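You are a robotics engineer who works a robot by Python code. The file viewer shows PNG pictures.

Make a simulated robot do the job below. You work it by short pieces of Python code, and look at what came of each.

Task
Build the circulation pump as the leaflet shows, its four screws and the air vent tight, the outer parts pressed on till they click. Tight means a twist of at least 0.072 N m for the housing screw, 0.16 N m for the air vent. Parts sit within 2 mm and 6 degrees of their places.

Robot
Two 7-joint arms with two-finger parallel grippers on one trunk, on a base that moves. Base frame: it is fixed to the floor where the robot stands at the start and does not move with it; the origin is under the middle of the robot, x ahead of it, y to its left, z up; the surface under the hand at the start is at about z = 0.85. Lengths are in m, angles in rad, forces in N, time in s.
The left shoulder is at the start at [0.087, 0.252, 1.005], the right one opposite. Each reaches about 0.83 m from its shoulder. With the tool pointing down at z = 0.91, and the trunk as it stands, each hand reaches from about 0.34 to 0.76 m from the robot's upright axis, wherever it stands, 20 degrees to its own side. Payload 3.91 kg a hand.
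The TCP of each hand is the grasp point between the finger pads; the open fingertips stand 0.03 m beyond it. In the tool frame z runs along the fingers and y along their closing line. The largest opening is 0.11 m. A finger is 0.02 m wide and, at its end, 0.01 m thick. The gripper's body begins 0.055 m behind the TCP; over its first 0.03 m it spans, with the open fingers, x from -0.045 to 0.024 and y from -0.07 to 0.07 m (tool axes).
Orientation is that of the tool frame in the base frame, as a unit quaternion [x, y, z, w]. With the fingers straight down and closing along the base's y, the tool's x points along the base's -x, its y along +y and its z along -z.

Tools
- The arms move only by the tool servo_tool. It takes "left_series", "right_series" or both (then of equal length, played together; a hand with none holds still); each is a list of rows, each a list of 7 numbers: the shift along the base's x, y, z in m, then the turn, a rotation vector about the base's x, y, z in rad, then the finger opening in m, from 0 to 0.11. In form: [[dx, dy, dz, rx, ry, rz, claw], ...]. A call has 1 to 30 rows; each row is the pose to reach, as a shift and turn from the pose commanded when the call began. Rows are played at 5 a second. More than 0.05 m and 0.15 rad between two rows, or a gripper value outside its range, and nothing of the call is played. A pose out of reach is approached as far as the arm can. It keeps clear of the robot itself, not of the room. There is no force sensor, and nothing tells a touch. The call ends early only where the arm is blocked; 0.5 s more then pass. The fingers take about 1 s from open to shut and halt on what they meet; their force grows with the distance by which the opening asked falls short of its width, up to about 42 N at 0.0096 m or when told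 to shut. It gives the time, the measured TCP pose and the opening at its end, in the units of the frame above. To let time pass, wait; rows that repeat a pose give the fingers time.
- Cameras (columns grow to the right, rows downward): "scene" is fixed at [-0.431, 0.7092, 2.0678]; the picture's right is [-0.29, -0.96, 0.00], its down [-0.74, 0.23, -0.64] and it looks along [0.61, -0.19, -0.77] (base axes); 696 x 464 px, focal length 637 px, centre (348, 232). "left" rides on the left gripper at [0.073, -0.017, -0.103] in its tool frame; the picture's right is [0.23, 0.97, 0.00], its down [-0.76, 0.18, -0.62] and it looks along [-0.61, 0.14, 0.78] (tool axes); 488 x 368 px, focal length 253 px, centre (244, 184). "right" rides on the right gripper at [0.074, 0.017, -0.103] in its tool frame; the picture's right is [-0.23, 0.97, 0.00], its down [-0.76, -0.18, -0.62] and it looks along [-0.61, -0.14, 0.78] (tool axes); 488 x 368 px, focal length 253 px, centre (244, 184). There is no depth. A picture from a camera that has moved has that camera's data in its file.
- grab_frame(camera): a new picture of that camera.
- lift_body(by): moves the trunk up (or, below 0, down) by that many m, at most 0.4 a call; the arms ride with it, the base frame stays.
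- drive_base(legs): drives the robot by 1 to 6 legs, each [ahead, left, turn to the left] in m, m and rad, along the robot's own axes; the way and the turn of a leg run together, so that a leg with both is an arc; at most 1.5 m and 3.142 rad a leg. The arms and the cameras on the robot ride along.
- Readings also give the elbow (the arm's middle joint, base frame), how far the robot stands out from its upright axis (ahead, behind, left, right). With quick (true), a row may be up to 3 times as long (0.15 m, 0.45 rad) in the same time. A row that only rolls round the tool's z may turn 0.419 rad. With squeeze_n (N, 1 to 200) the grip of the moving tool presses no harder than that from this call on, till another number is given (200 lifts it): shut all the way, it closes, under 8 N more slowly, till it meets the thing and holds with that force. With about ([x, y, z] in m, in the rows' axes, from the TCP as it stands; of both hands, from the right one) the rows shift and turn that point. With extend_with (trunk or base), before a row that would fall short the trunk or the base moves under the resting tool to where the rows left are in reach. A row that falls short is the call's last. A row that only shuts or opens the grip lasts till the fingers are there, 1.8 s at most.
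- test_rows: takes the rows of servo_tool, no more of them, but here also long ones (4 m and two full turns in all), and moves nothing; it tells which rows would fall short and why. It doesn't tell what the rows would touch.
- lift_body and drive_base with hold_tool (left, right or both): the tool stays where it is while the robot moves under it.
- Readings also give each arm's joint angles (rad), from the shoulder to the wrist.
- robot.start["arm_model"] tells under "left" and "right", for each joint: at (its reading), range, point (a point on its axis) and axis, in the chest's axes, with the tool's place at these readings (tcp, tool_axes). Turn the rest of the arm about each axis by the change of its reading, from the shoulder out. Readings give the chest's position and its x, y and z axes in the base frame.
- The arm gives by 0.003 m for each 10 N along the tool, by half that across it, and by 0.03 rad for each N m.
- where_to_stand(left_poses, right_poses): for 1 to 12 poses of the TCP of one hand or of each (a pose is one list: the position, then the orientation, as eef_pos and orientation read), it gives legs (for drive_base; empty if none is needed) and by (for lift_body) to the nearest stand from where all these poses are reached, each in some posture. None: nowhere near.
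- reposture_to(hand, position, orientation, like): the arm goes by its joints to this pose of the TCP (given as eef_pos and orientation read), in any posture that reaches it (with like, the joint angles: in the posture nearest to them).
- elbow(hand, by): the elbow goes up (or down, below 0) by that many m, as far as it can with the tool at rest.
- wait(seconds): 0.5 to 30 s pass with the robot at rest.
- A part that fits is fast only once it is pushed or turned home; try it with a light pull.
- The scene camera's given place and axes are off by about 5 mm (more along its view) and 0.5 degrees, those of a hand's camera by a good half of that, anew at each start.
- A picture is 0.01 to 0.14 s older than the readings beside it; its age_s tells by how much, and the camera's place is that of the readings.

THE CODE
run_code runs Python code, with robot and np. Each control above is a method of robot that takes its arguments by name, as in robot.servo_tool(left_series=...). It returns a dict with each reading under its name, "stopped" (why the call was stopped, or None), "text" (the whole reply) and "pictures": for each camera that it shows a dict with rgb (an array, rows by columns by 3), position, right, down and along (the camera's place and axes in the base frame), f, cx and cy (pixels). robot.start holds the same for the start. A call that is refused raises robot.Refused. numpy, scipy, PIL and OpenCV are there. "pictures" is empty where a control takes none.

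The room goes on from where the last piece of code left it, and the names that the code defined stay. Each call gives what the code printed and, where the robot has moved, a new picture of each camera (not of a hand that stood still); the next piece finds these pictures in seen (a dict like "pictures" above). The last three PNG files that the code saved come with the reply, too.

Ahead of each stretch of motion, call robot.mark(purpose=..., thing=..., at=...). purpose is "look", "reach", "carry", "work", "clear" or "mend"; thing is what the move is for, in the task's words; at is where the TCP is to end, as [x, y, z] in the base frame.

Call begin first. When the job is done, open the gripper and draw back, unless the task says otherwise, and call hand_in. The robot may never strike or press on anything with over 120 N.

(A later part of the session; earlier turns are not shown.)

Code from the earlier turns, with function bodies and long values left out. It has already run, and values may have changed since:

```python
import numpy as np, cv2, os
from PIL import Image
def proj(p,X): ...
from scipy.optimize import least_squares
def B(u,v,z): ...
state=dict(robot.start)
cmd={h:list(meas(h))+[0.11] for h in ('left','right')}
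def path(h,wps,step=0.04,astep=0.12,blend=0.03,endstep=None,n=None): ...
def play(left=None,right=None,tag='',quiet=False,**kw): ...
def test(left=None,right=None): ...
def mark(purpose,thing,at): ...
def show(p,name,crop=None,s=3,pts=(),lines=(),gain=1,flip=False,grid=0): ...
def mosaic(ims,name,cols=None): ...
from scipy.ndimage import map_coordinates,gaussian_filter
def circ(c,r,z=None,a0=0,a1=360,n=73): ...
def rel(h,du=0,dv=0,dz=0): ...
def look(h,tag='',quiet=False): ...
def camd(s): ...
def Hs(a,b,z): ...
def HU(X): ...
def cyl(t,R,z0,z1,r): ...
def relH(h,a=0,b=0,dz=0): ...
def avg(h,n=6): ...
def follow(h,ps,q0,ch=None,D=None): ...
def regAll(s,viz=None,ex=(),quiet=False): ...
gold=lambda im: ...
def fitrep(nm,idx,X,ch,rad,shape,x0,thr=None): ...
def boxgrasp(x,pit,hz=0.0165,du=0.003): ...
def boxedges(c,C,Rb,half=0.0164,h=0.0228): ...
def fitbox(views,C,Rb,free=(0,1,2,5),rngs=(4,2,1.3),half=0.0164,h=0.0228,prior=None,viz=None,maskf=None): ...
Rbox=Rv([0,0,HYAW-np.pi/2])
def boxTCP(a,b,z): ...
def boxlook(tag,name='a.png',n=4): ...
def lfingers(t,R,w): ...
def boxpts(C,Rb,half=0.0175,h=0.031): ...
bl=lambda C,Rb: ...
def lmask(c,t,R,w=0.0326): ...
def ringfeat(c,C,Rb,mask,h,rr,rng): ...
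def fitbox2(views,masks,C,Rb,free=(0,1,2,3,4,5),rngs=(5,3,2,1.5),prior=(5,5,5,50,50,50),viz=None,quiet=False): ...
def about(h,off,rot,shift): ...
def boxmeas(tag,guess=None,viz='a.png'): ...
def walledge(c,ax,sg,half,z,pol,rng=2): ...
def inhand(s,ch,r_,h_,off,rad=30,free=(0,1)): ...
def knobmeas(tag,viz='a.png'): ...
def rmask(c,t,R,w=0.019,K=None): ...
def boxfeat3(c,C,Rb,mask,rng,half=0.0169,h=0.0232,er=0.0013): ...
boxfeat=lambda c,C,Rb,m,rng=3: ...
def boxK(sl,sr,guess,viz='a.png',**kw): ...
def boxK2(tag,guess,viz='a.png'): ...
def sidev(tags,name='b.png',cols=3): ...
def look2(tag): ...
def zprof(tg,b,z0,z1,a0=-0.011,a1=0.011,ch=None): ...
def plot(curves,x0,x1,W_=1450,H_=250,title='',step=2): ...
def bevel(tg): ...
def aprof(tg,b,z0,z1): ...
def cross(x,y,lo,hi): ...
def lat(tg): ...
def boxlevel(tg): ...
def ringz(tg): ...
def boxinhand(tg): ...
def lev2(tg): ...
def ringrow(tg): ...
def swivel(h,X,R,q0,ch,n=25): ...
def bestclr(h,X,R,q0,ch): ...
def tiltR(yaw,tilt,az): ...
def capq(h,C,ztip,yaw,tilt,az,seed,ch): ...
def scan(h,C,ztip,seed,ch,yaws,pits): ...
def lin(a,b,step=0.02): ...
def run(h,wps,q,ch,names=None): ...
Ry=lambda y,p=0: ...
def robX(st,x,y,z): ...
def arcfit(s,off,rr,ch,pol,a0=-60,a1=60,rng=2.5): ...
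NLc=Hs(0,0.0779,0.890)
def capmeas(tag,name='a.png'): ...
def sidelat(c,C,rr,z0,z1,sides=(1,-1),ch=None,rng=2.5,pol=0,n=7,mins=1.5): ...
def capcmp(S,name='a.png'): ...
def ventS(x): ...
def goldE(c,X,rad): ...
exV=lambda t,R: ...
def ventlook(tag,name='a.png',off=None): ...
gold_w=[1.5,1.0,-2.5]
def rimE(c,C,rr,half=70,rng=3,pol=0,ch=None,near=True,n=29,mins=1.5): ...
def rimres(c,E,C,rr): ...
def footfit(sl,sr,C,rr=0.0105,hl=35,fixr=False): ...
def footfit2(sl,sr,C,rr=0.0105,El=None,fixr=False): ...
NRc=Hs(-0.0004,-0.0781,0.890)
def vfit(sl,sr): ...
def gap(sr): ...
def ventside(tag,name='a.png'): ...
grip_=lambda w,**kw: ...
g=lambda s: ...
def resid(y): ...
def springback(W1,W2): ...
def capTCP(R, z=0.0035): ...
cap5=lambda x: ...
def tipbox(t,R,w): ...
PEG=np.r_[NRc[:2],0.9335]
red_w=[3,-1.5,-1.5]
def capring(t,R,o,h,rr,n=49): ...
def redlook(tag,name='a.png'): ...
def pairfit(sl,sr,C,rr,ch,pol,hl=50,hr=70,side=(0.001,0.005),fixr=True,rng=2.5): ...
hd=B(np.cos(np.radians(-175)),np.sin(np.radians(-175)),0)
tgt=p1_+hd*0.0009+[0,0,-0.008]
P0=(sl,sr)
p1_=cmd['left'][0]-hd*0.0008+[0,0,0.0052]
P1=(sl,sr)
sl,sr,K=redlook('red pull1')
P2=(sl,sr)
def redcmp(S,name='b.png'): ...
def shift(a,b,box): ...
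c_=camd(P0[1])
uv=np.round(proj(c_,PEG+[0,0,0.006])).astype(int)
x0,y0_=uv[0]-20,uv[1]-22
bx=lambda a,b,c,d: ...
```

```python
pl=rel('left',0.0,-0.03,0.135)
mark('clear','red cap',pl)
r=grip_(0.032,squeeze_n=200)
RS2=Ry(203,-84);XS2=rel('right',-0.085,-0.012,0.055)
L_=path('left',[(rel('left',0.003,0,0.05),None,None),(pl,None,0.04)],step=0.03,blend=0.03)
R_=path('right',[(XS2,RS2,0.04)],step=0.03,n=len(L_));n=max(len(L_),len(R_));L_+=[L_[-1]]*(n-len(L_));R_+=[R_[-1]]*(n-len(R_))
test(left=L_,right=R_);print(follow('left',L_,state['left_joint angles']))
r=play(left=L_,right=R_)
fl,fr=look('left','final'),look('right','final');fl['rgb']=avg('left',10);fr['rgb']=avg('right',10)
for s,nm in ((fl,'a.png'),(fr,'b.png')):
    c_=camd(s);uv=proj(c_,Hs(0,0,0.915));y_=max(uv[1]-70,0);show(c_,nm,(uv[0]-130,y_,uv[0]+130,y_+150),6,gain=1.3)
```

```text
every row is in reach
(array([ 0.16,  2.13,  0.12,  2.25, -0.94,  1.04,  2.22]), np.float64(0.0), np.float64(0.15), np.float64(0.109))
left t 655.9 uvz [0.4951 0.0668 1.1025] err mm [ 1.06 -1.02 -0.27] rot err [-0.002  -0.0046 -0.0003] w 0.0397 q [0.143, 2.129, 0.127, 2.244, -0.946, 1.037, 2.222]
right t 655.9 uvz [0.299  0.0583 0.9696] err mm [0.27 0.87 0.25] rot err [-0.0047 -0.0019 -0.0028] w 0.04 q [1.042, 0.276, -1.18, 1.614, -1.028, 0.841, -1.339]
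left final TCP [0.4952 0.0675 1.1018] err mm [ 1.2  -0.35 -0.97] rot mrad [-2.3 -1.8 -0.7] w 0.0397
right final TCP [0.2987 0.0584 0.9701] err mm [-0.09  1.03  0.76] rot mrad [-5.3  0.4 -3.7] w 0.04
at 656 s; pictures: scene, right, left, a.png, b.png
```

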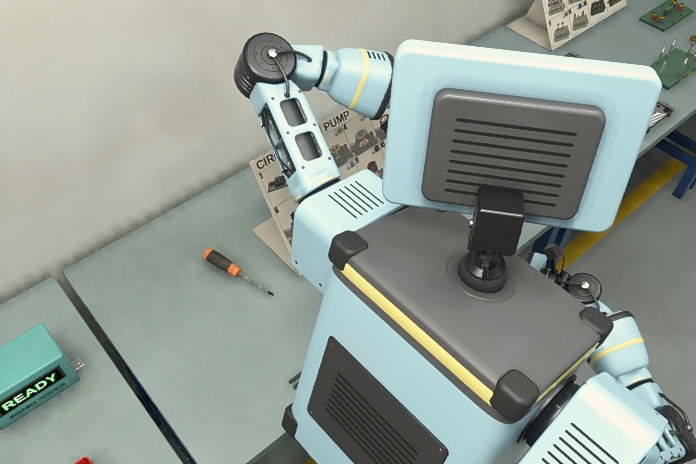

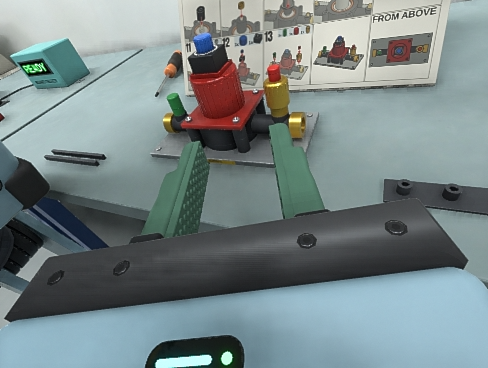

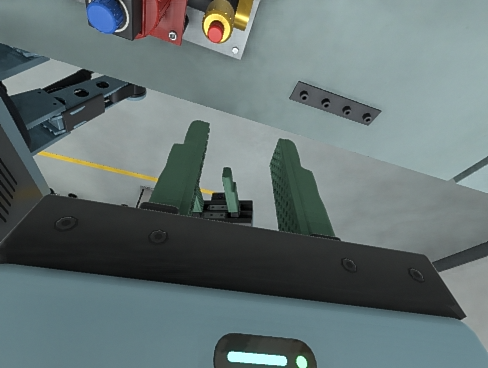

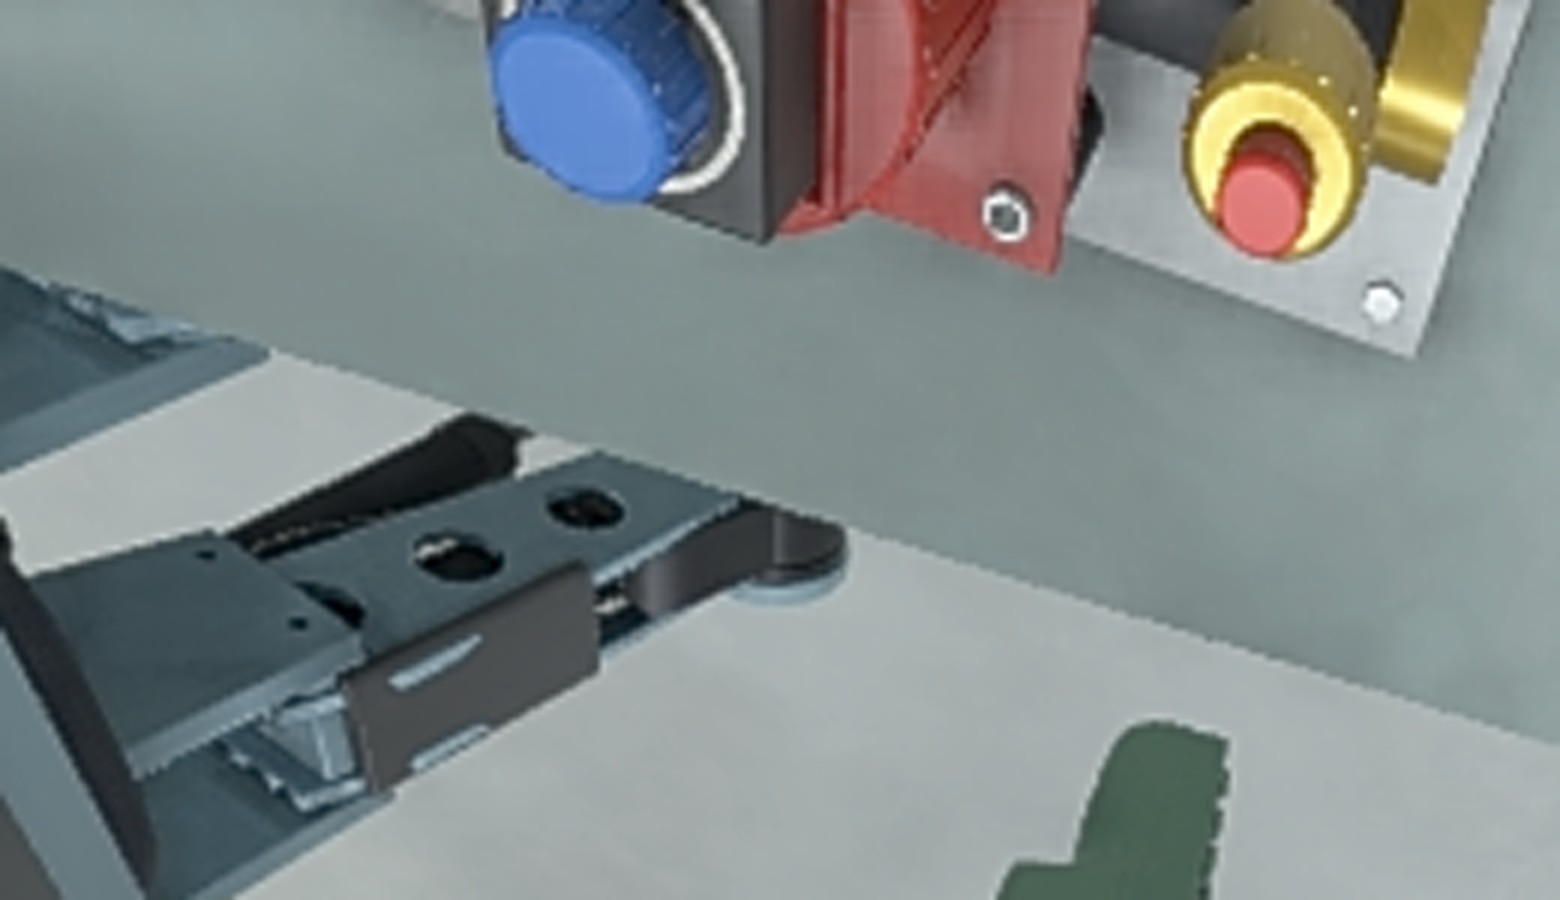

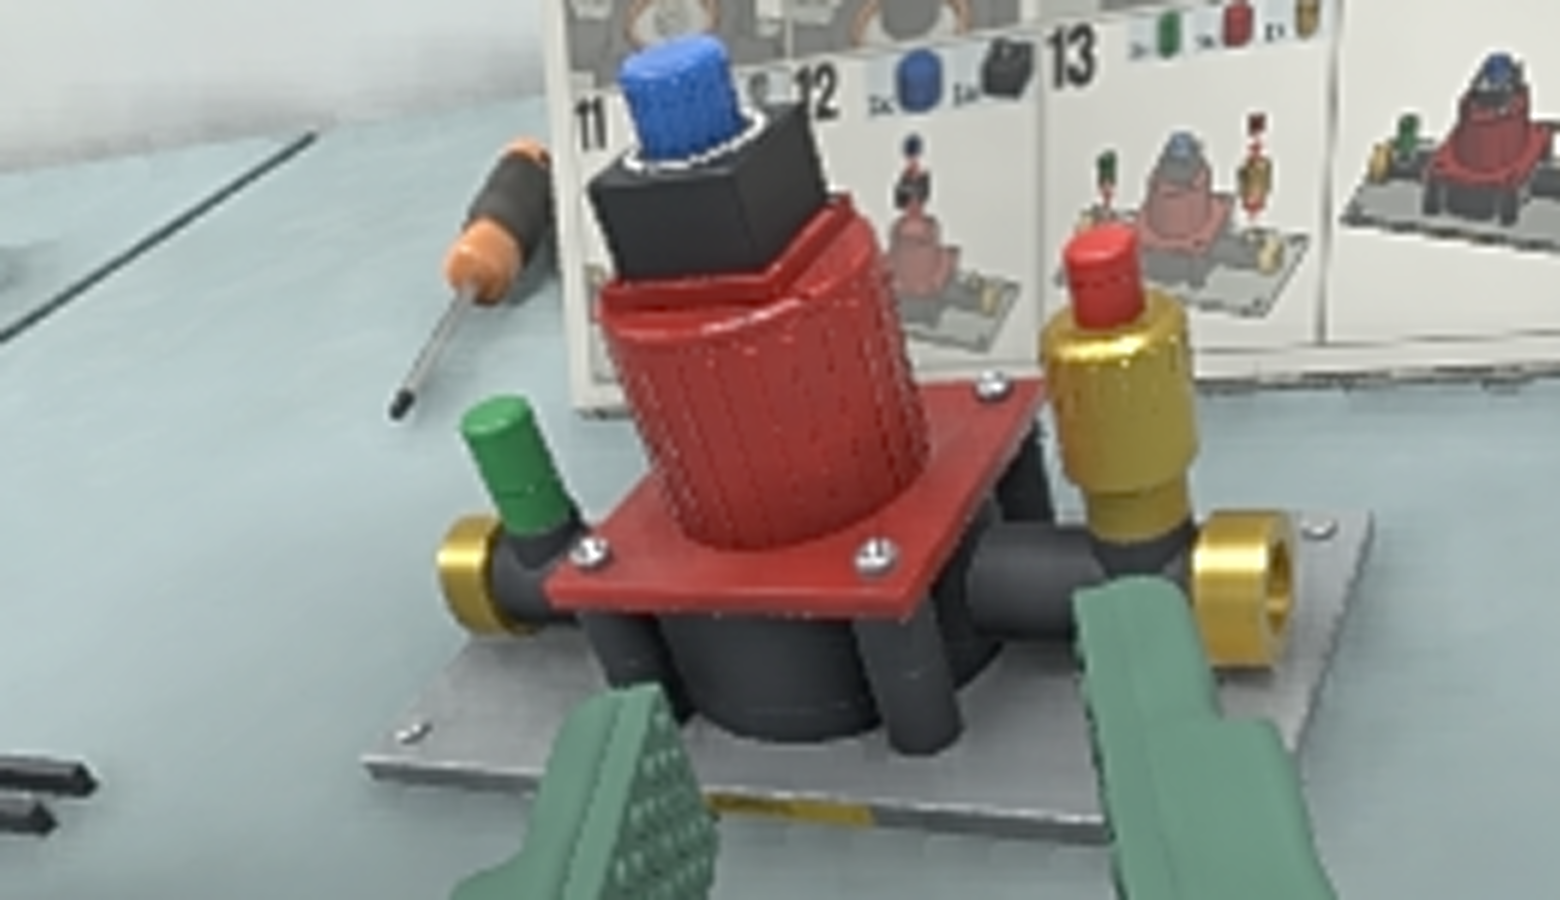

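```python
ex_=[boxpts(Hs(0,0,.948),Rbox,h=0.04),cyl(NRc,np.eye(3),0,0.06,0.015)]
regAll(fr,ex=ex_,quiet=True);c_=camd(fr)
ims=[]
for X,ls in ((PEG+[0,0,0.003],[circ(PEG-[0,0,0.0011],0.0067,None,140,290)]),(NRc,[circ(NRc+[0,0,0.0008],0.0106,None,140,290)]),(NLc+[0,0,0.01],[circ(NLc+[0,0,0.0008],0.0089,None,170,320)]),(Hs(0,0,0.97),[circ(Hs(0,0,0.985),0.0095)])):
    uv=proj(c_,X);ims.append(show(c_,None,(uv[0]-19,uv[1]-21,uv[0]+19,uv[1]+21),10,gain=1.4,lines=ls))
mosaic(ims,'a.png')
s0=robot.start['pictures']['scene']['rgb'];s1=avg('scene',4).astype(np.uint8)
Image.fromarray(np.hstack([cv2.resize(s[60:420,120:470],None,fx=2.2,fy=2.2,interpolation=cv2.INTER_CUBIC) for s in (s0,s1)])).save('b.png')
print(state['left_width'],state['right_width'])
```

```text
0.0397 0.04
at 656 s; pictures: a.png, b.png
```

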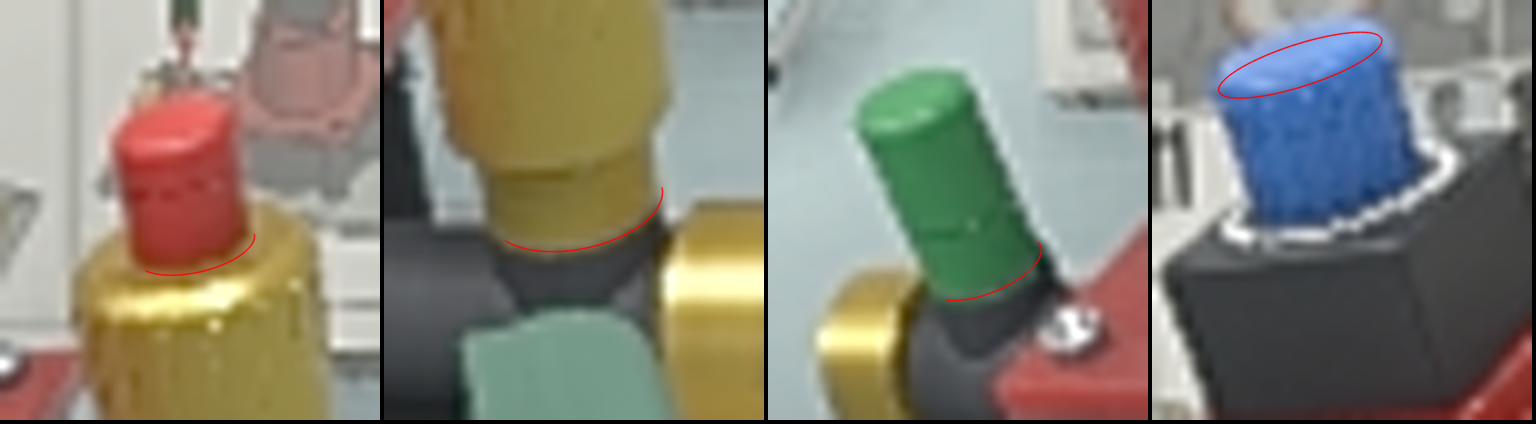

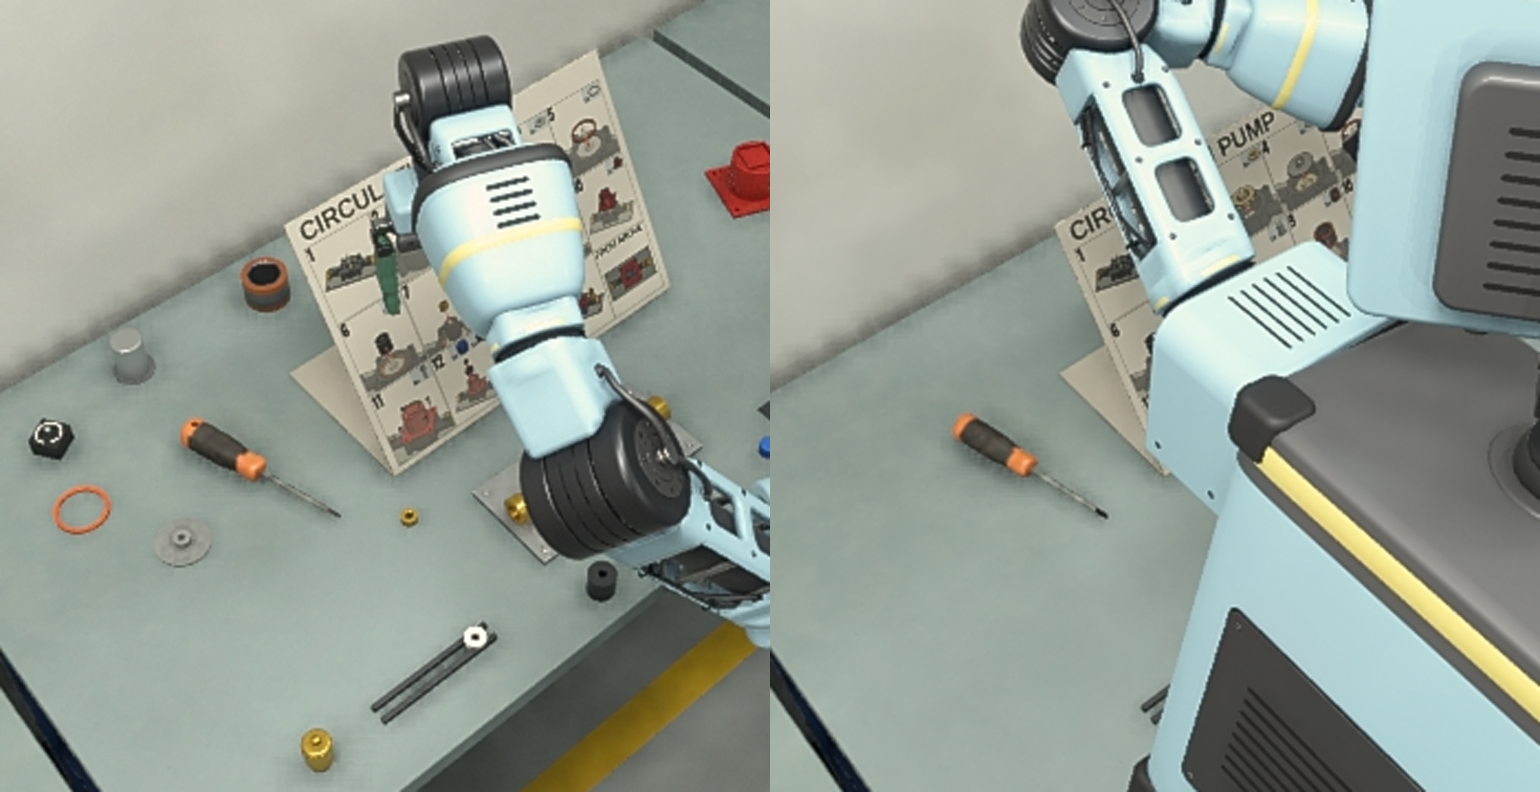

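```python
def zrim(c,rr,z0,ch,pol,near=True,half=40,rng=2.5,C0=None):
    C=np.r_[(NRc if C0 is None else C0)[:2],z0]
    for it in range(2):
        E=rimE(c,C,rr,half,rng if it==0 else 1.5,pol,ch,near);zs=np.arange(z0-0.004,z0+0.004,0.00002);C[2]=zs[np.argmin([abs(np.median(rimres(c,E,np.r_[C[:2],z],rr))) for z in zs])]
    return round(C[2]*1e3,2)
fr['rgb']=avg('right',16)
for nm,s in (('pressed',P0[1]),('light',P1[1]),('pulled',P2[1]),('final',fr)):
    c_=camd(s)
    a=zrim(c_,0.0067,0.9325,red_w,-1);b=zrim(c_,0.0060,0.9455,red_w,-1,near=False,half=25);d=zrim(c_,0.01064,0.8908,gold_w,-1)
    print(nm,'cap bottom',a,'cap top',b,'vent foot',d,'mid cap above vent foot',round((a+b)/2-d,2))
```

```text
pressed cap bottom 932.42 cap top 945.7 vent foot 890.2 mid cap above vent foot 48.86
light cap bottom 932.64 cap top 945.82 vent foot 890.26 mid cap above vent foot 48.97
pulled cap bottom 932.82 cap top 946.1 vent foot 890.54 mid cap above vent foot 48.92
final cap bottom 933.44 cap top 946.78 vent foot 890.98 mid cap above vent foot 49.13
at 656 s; pictures: none, as the robot has not moved
```

Request:
hand_in()

```text
Handed in.
```

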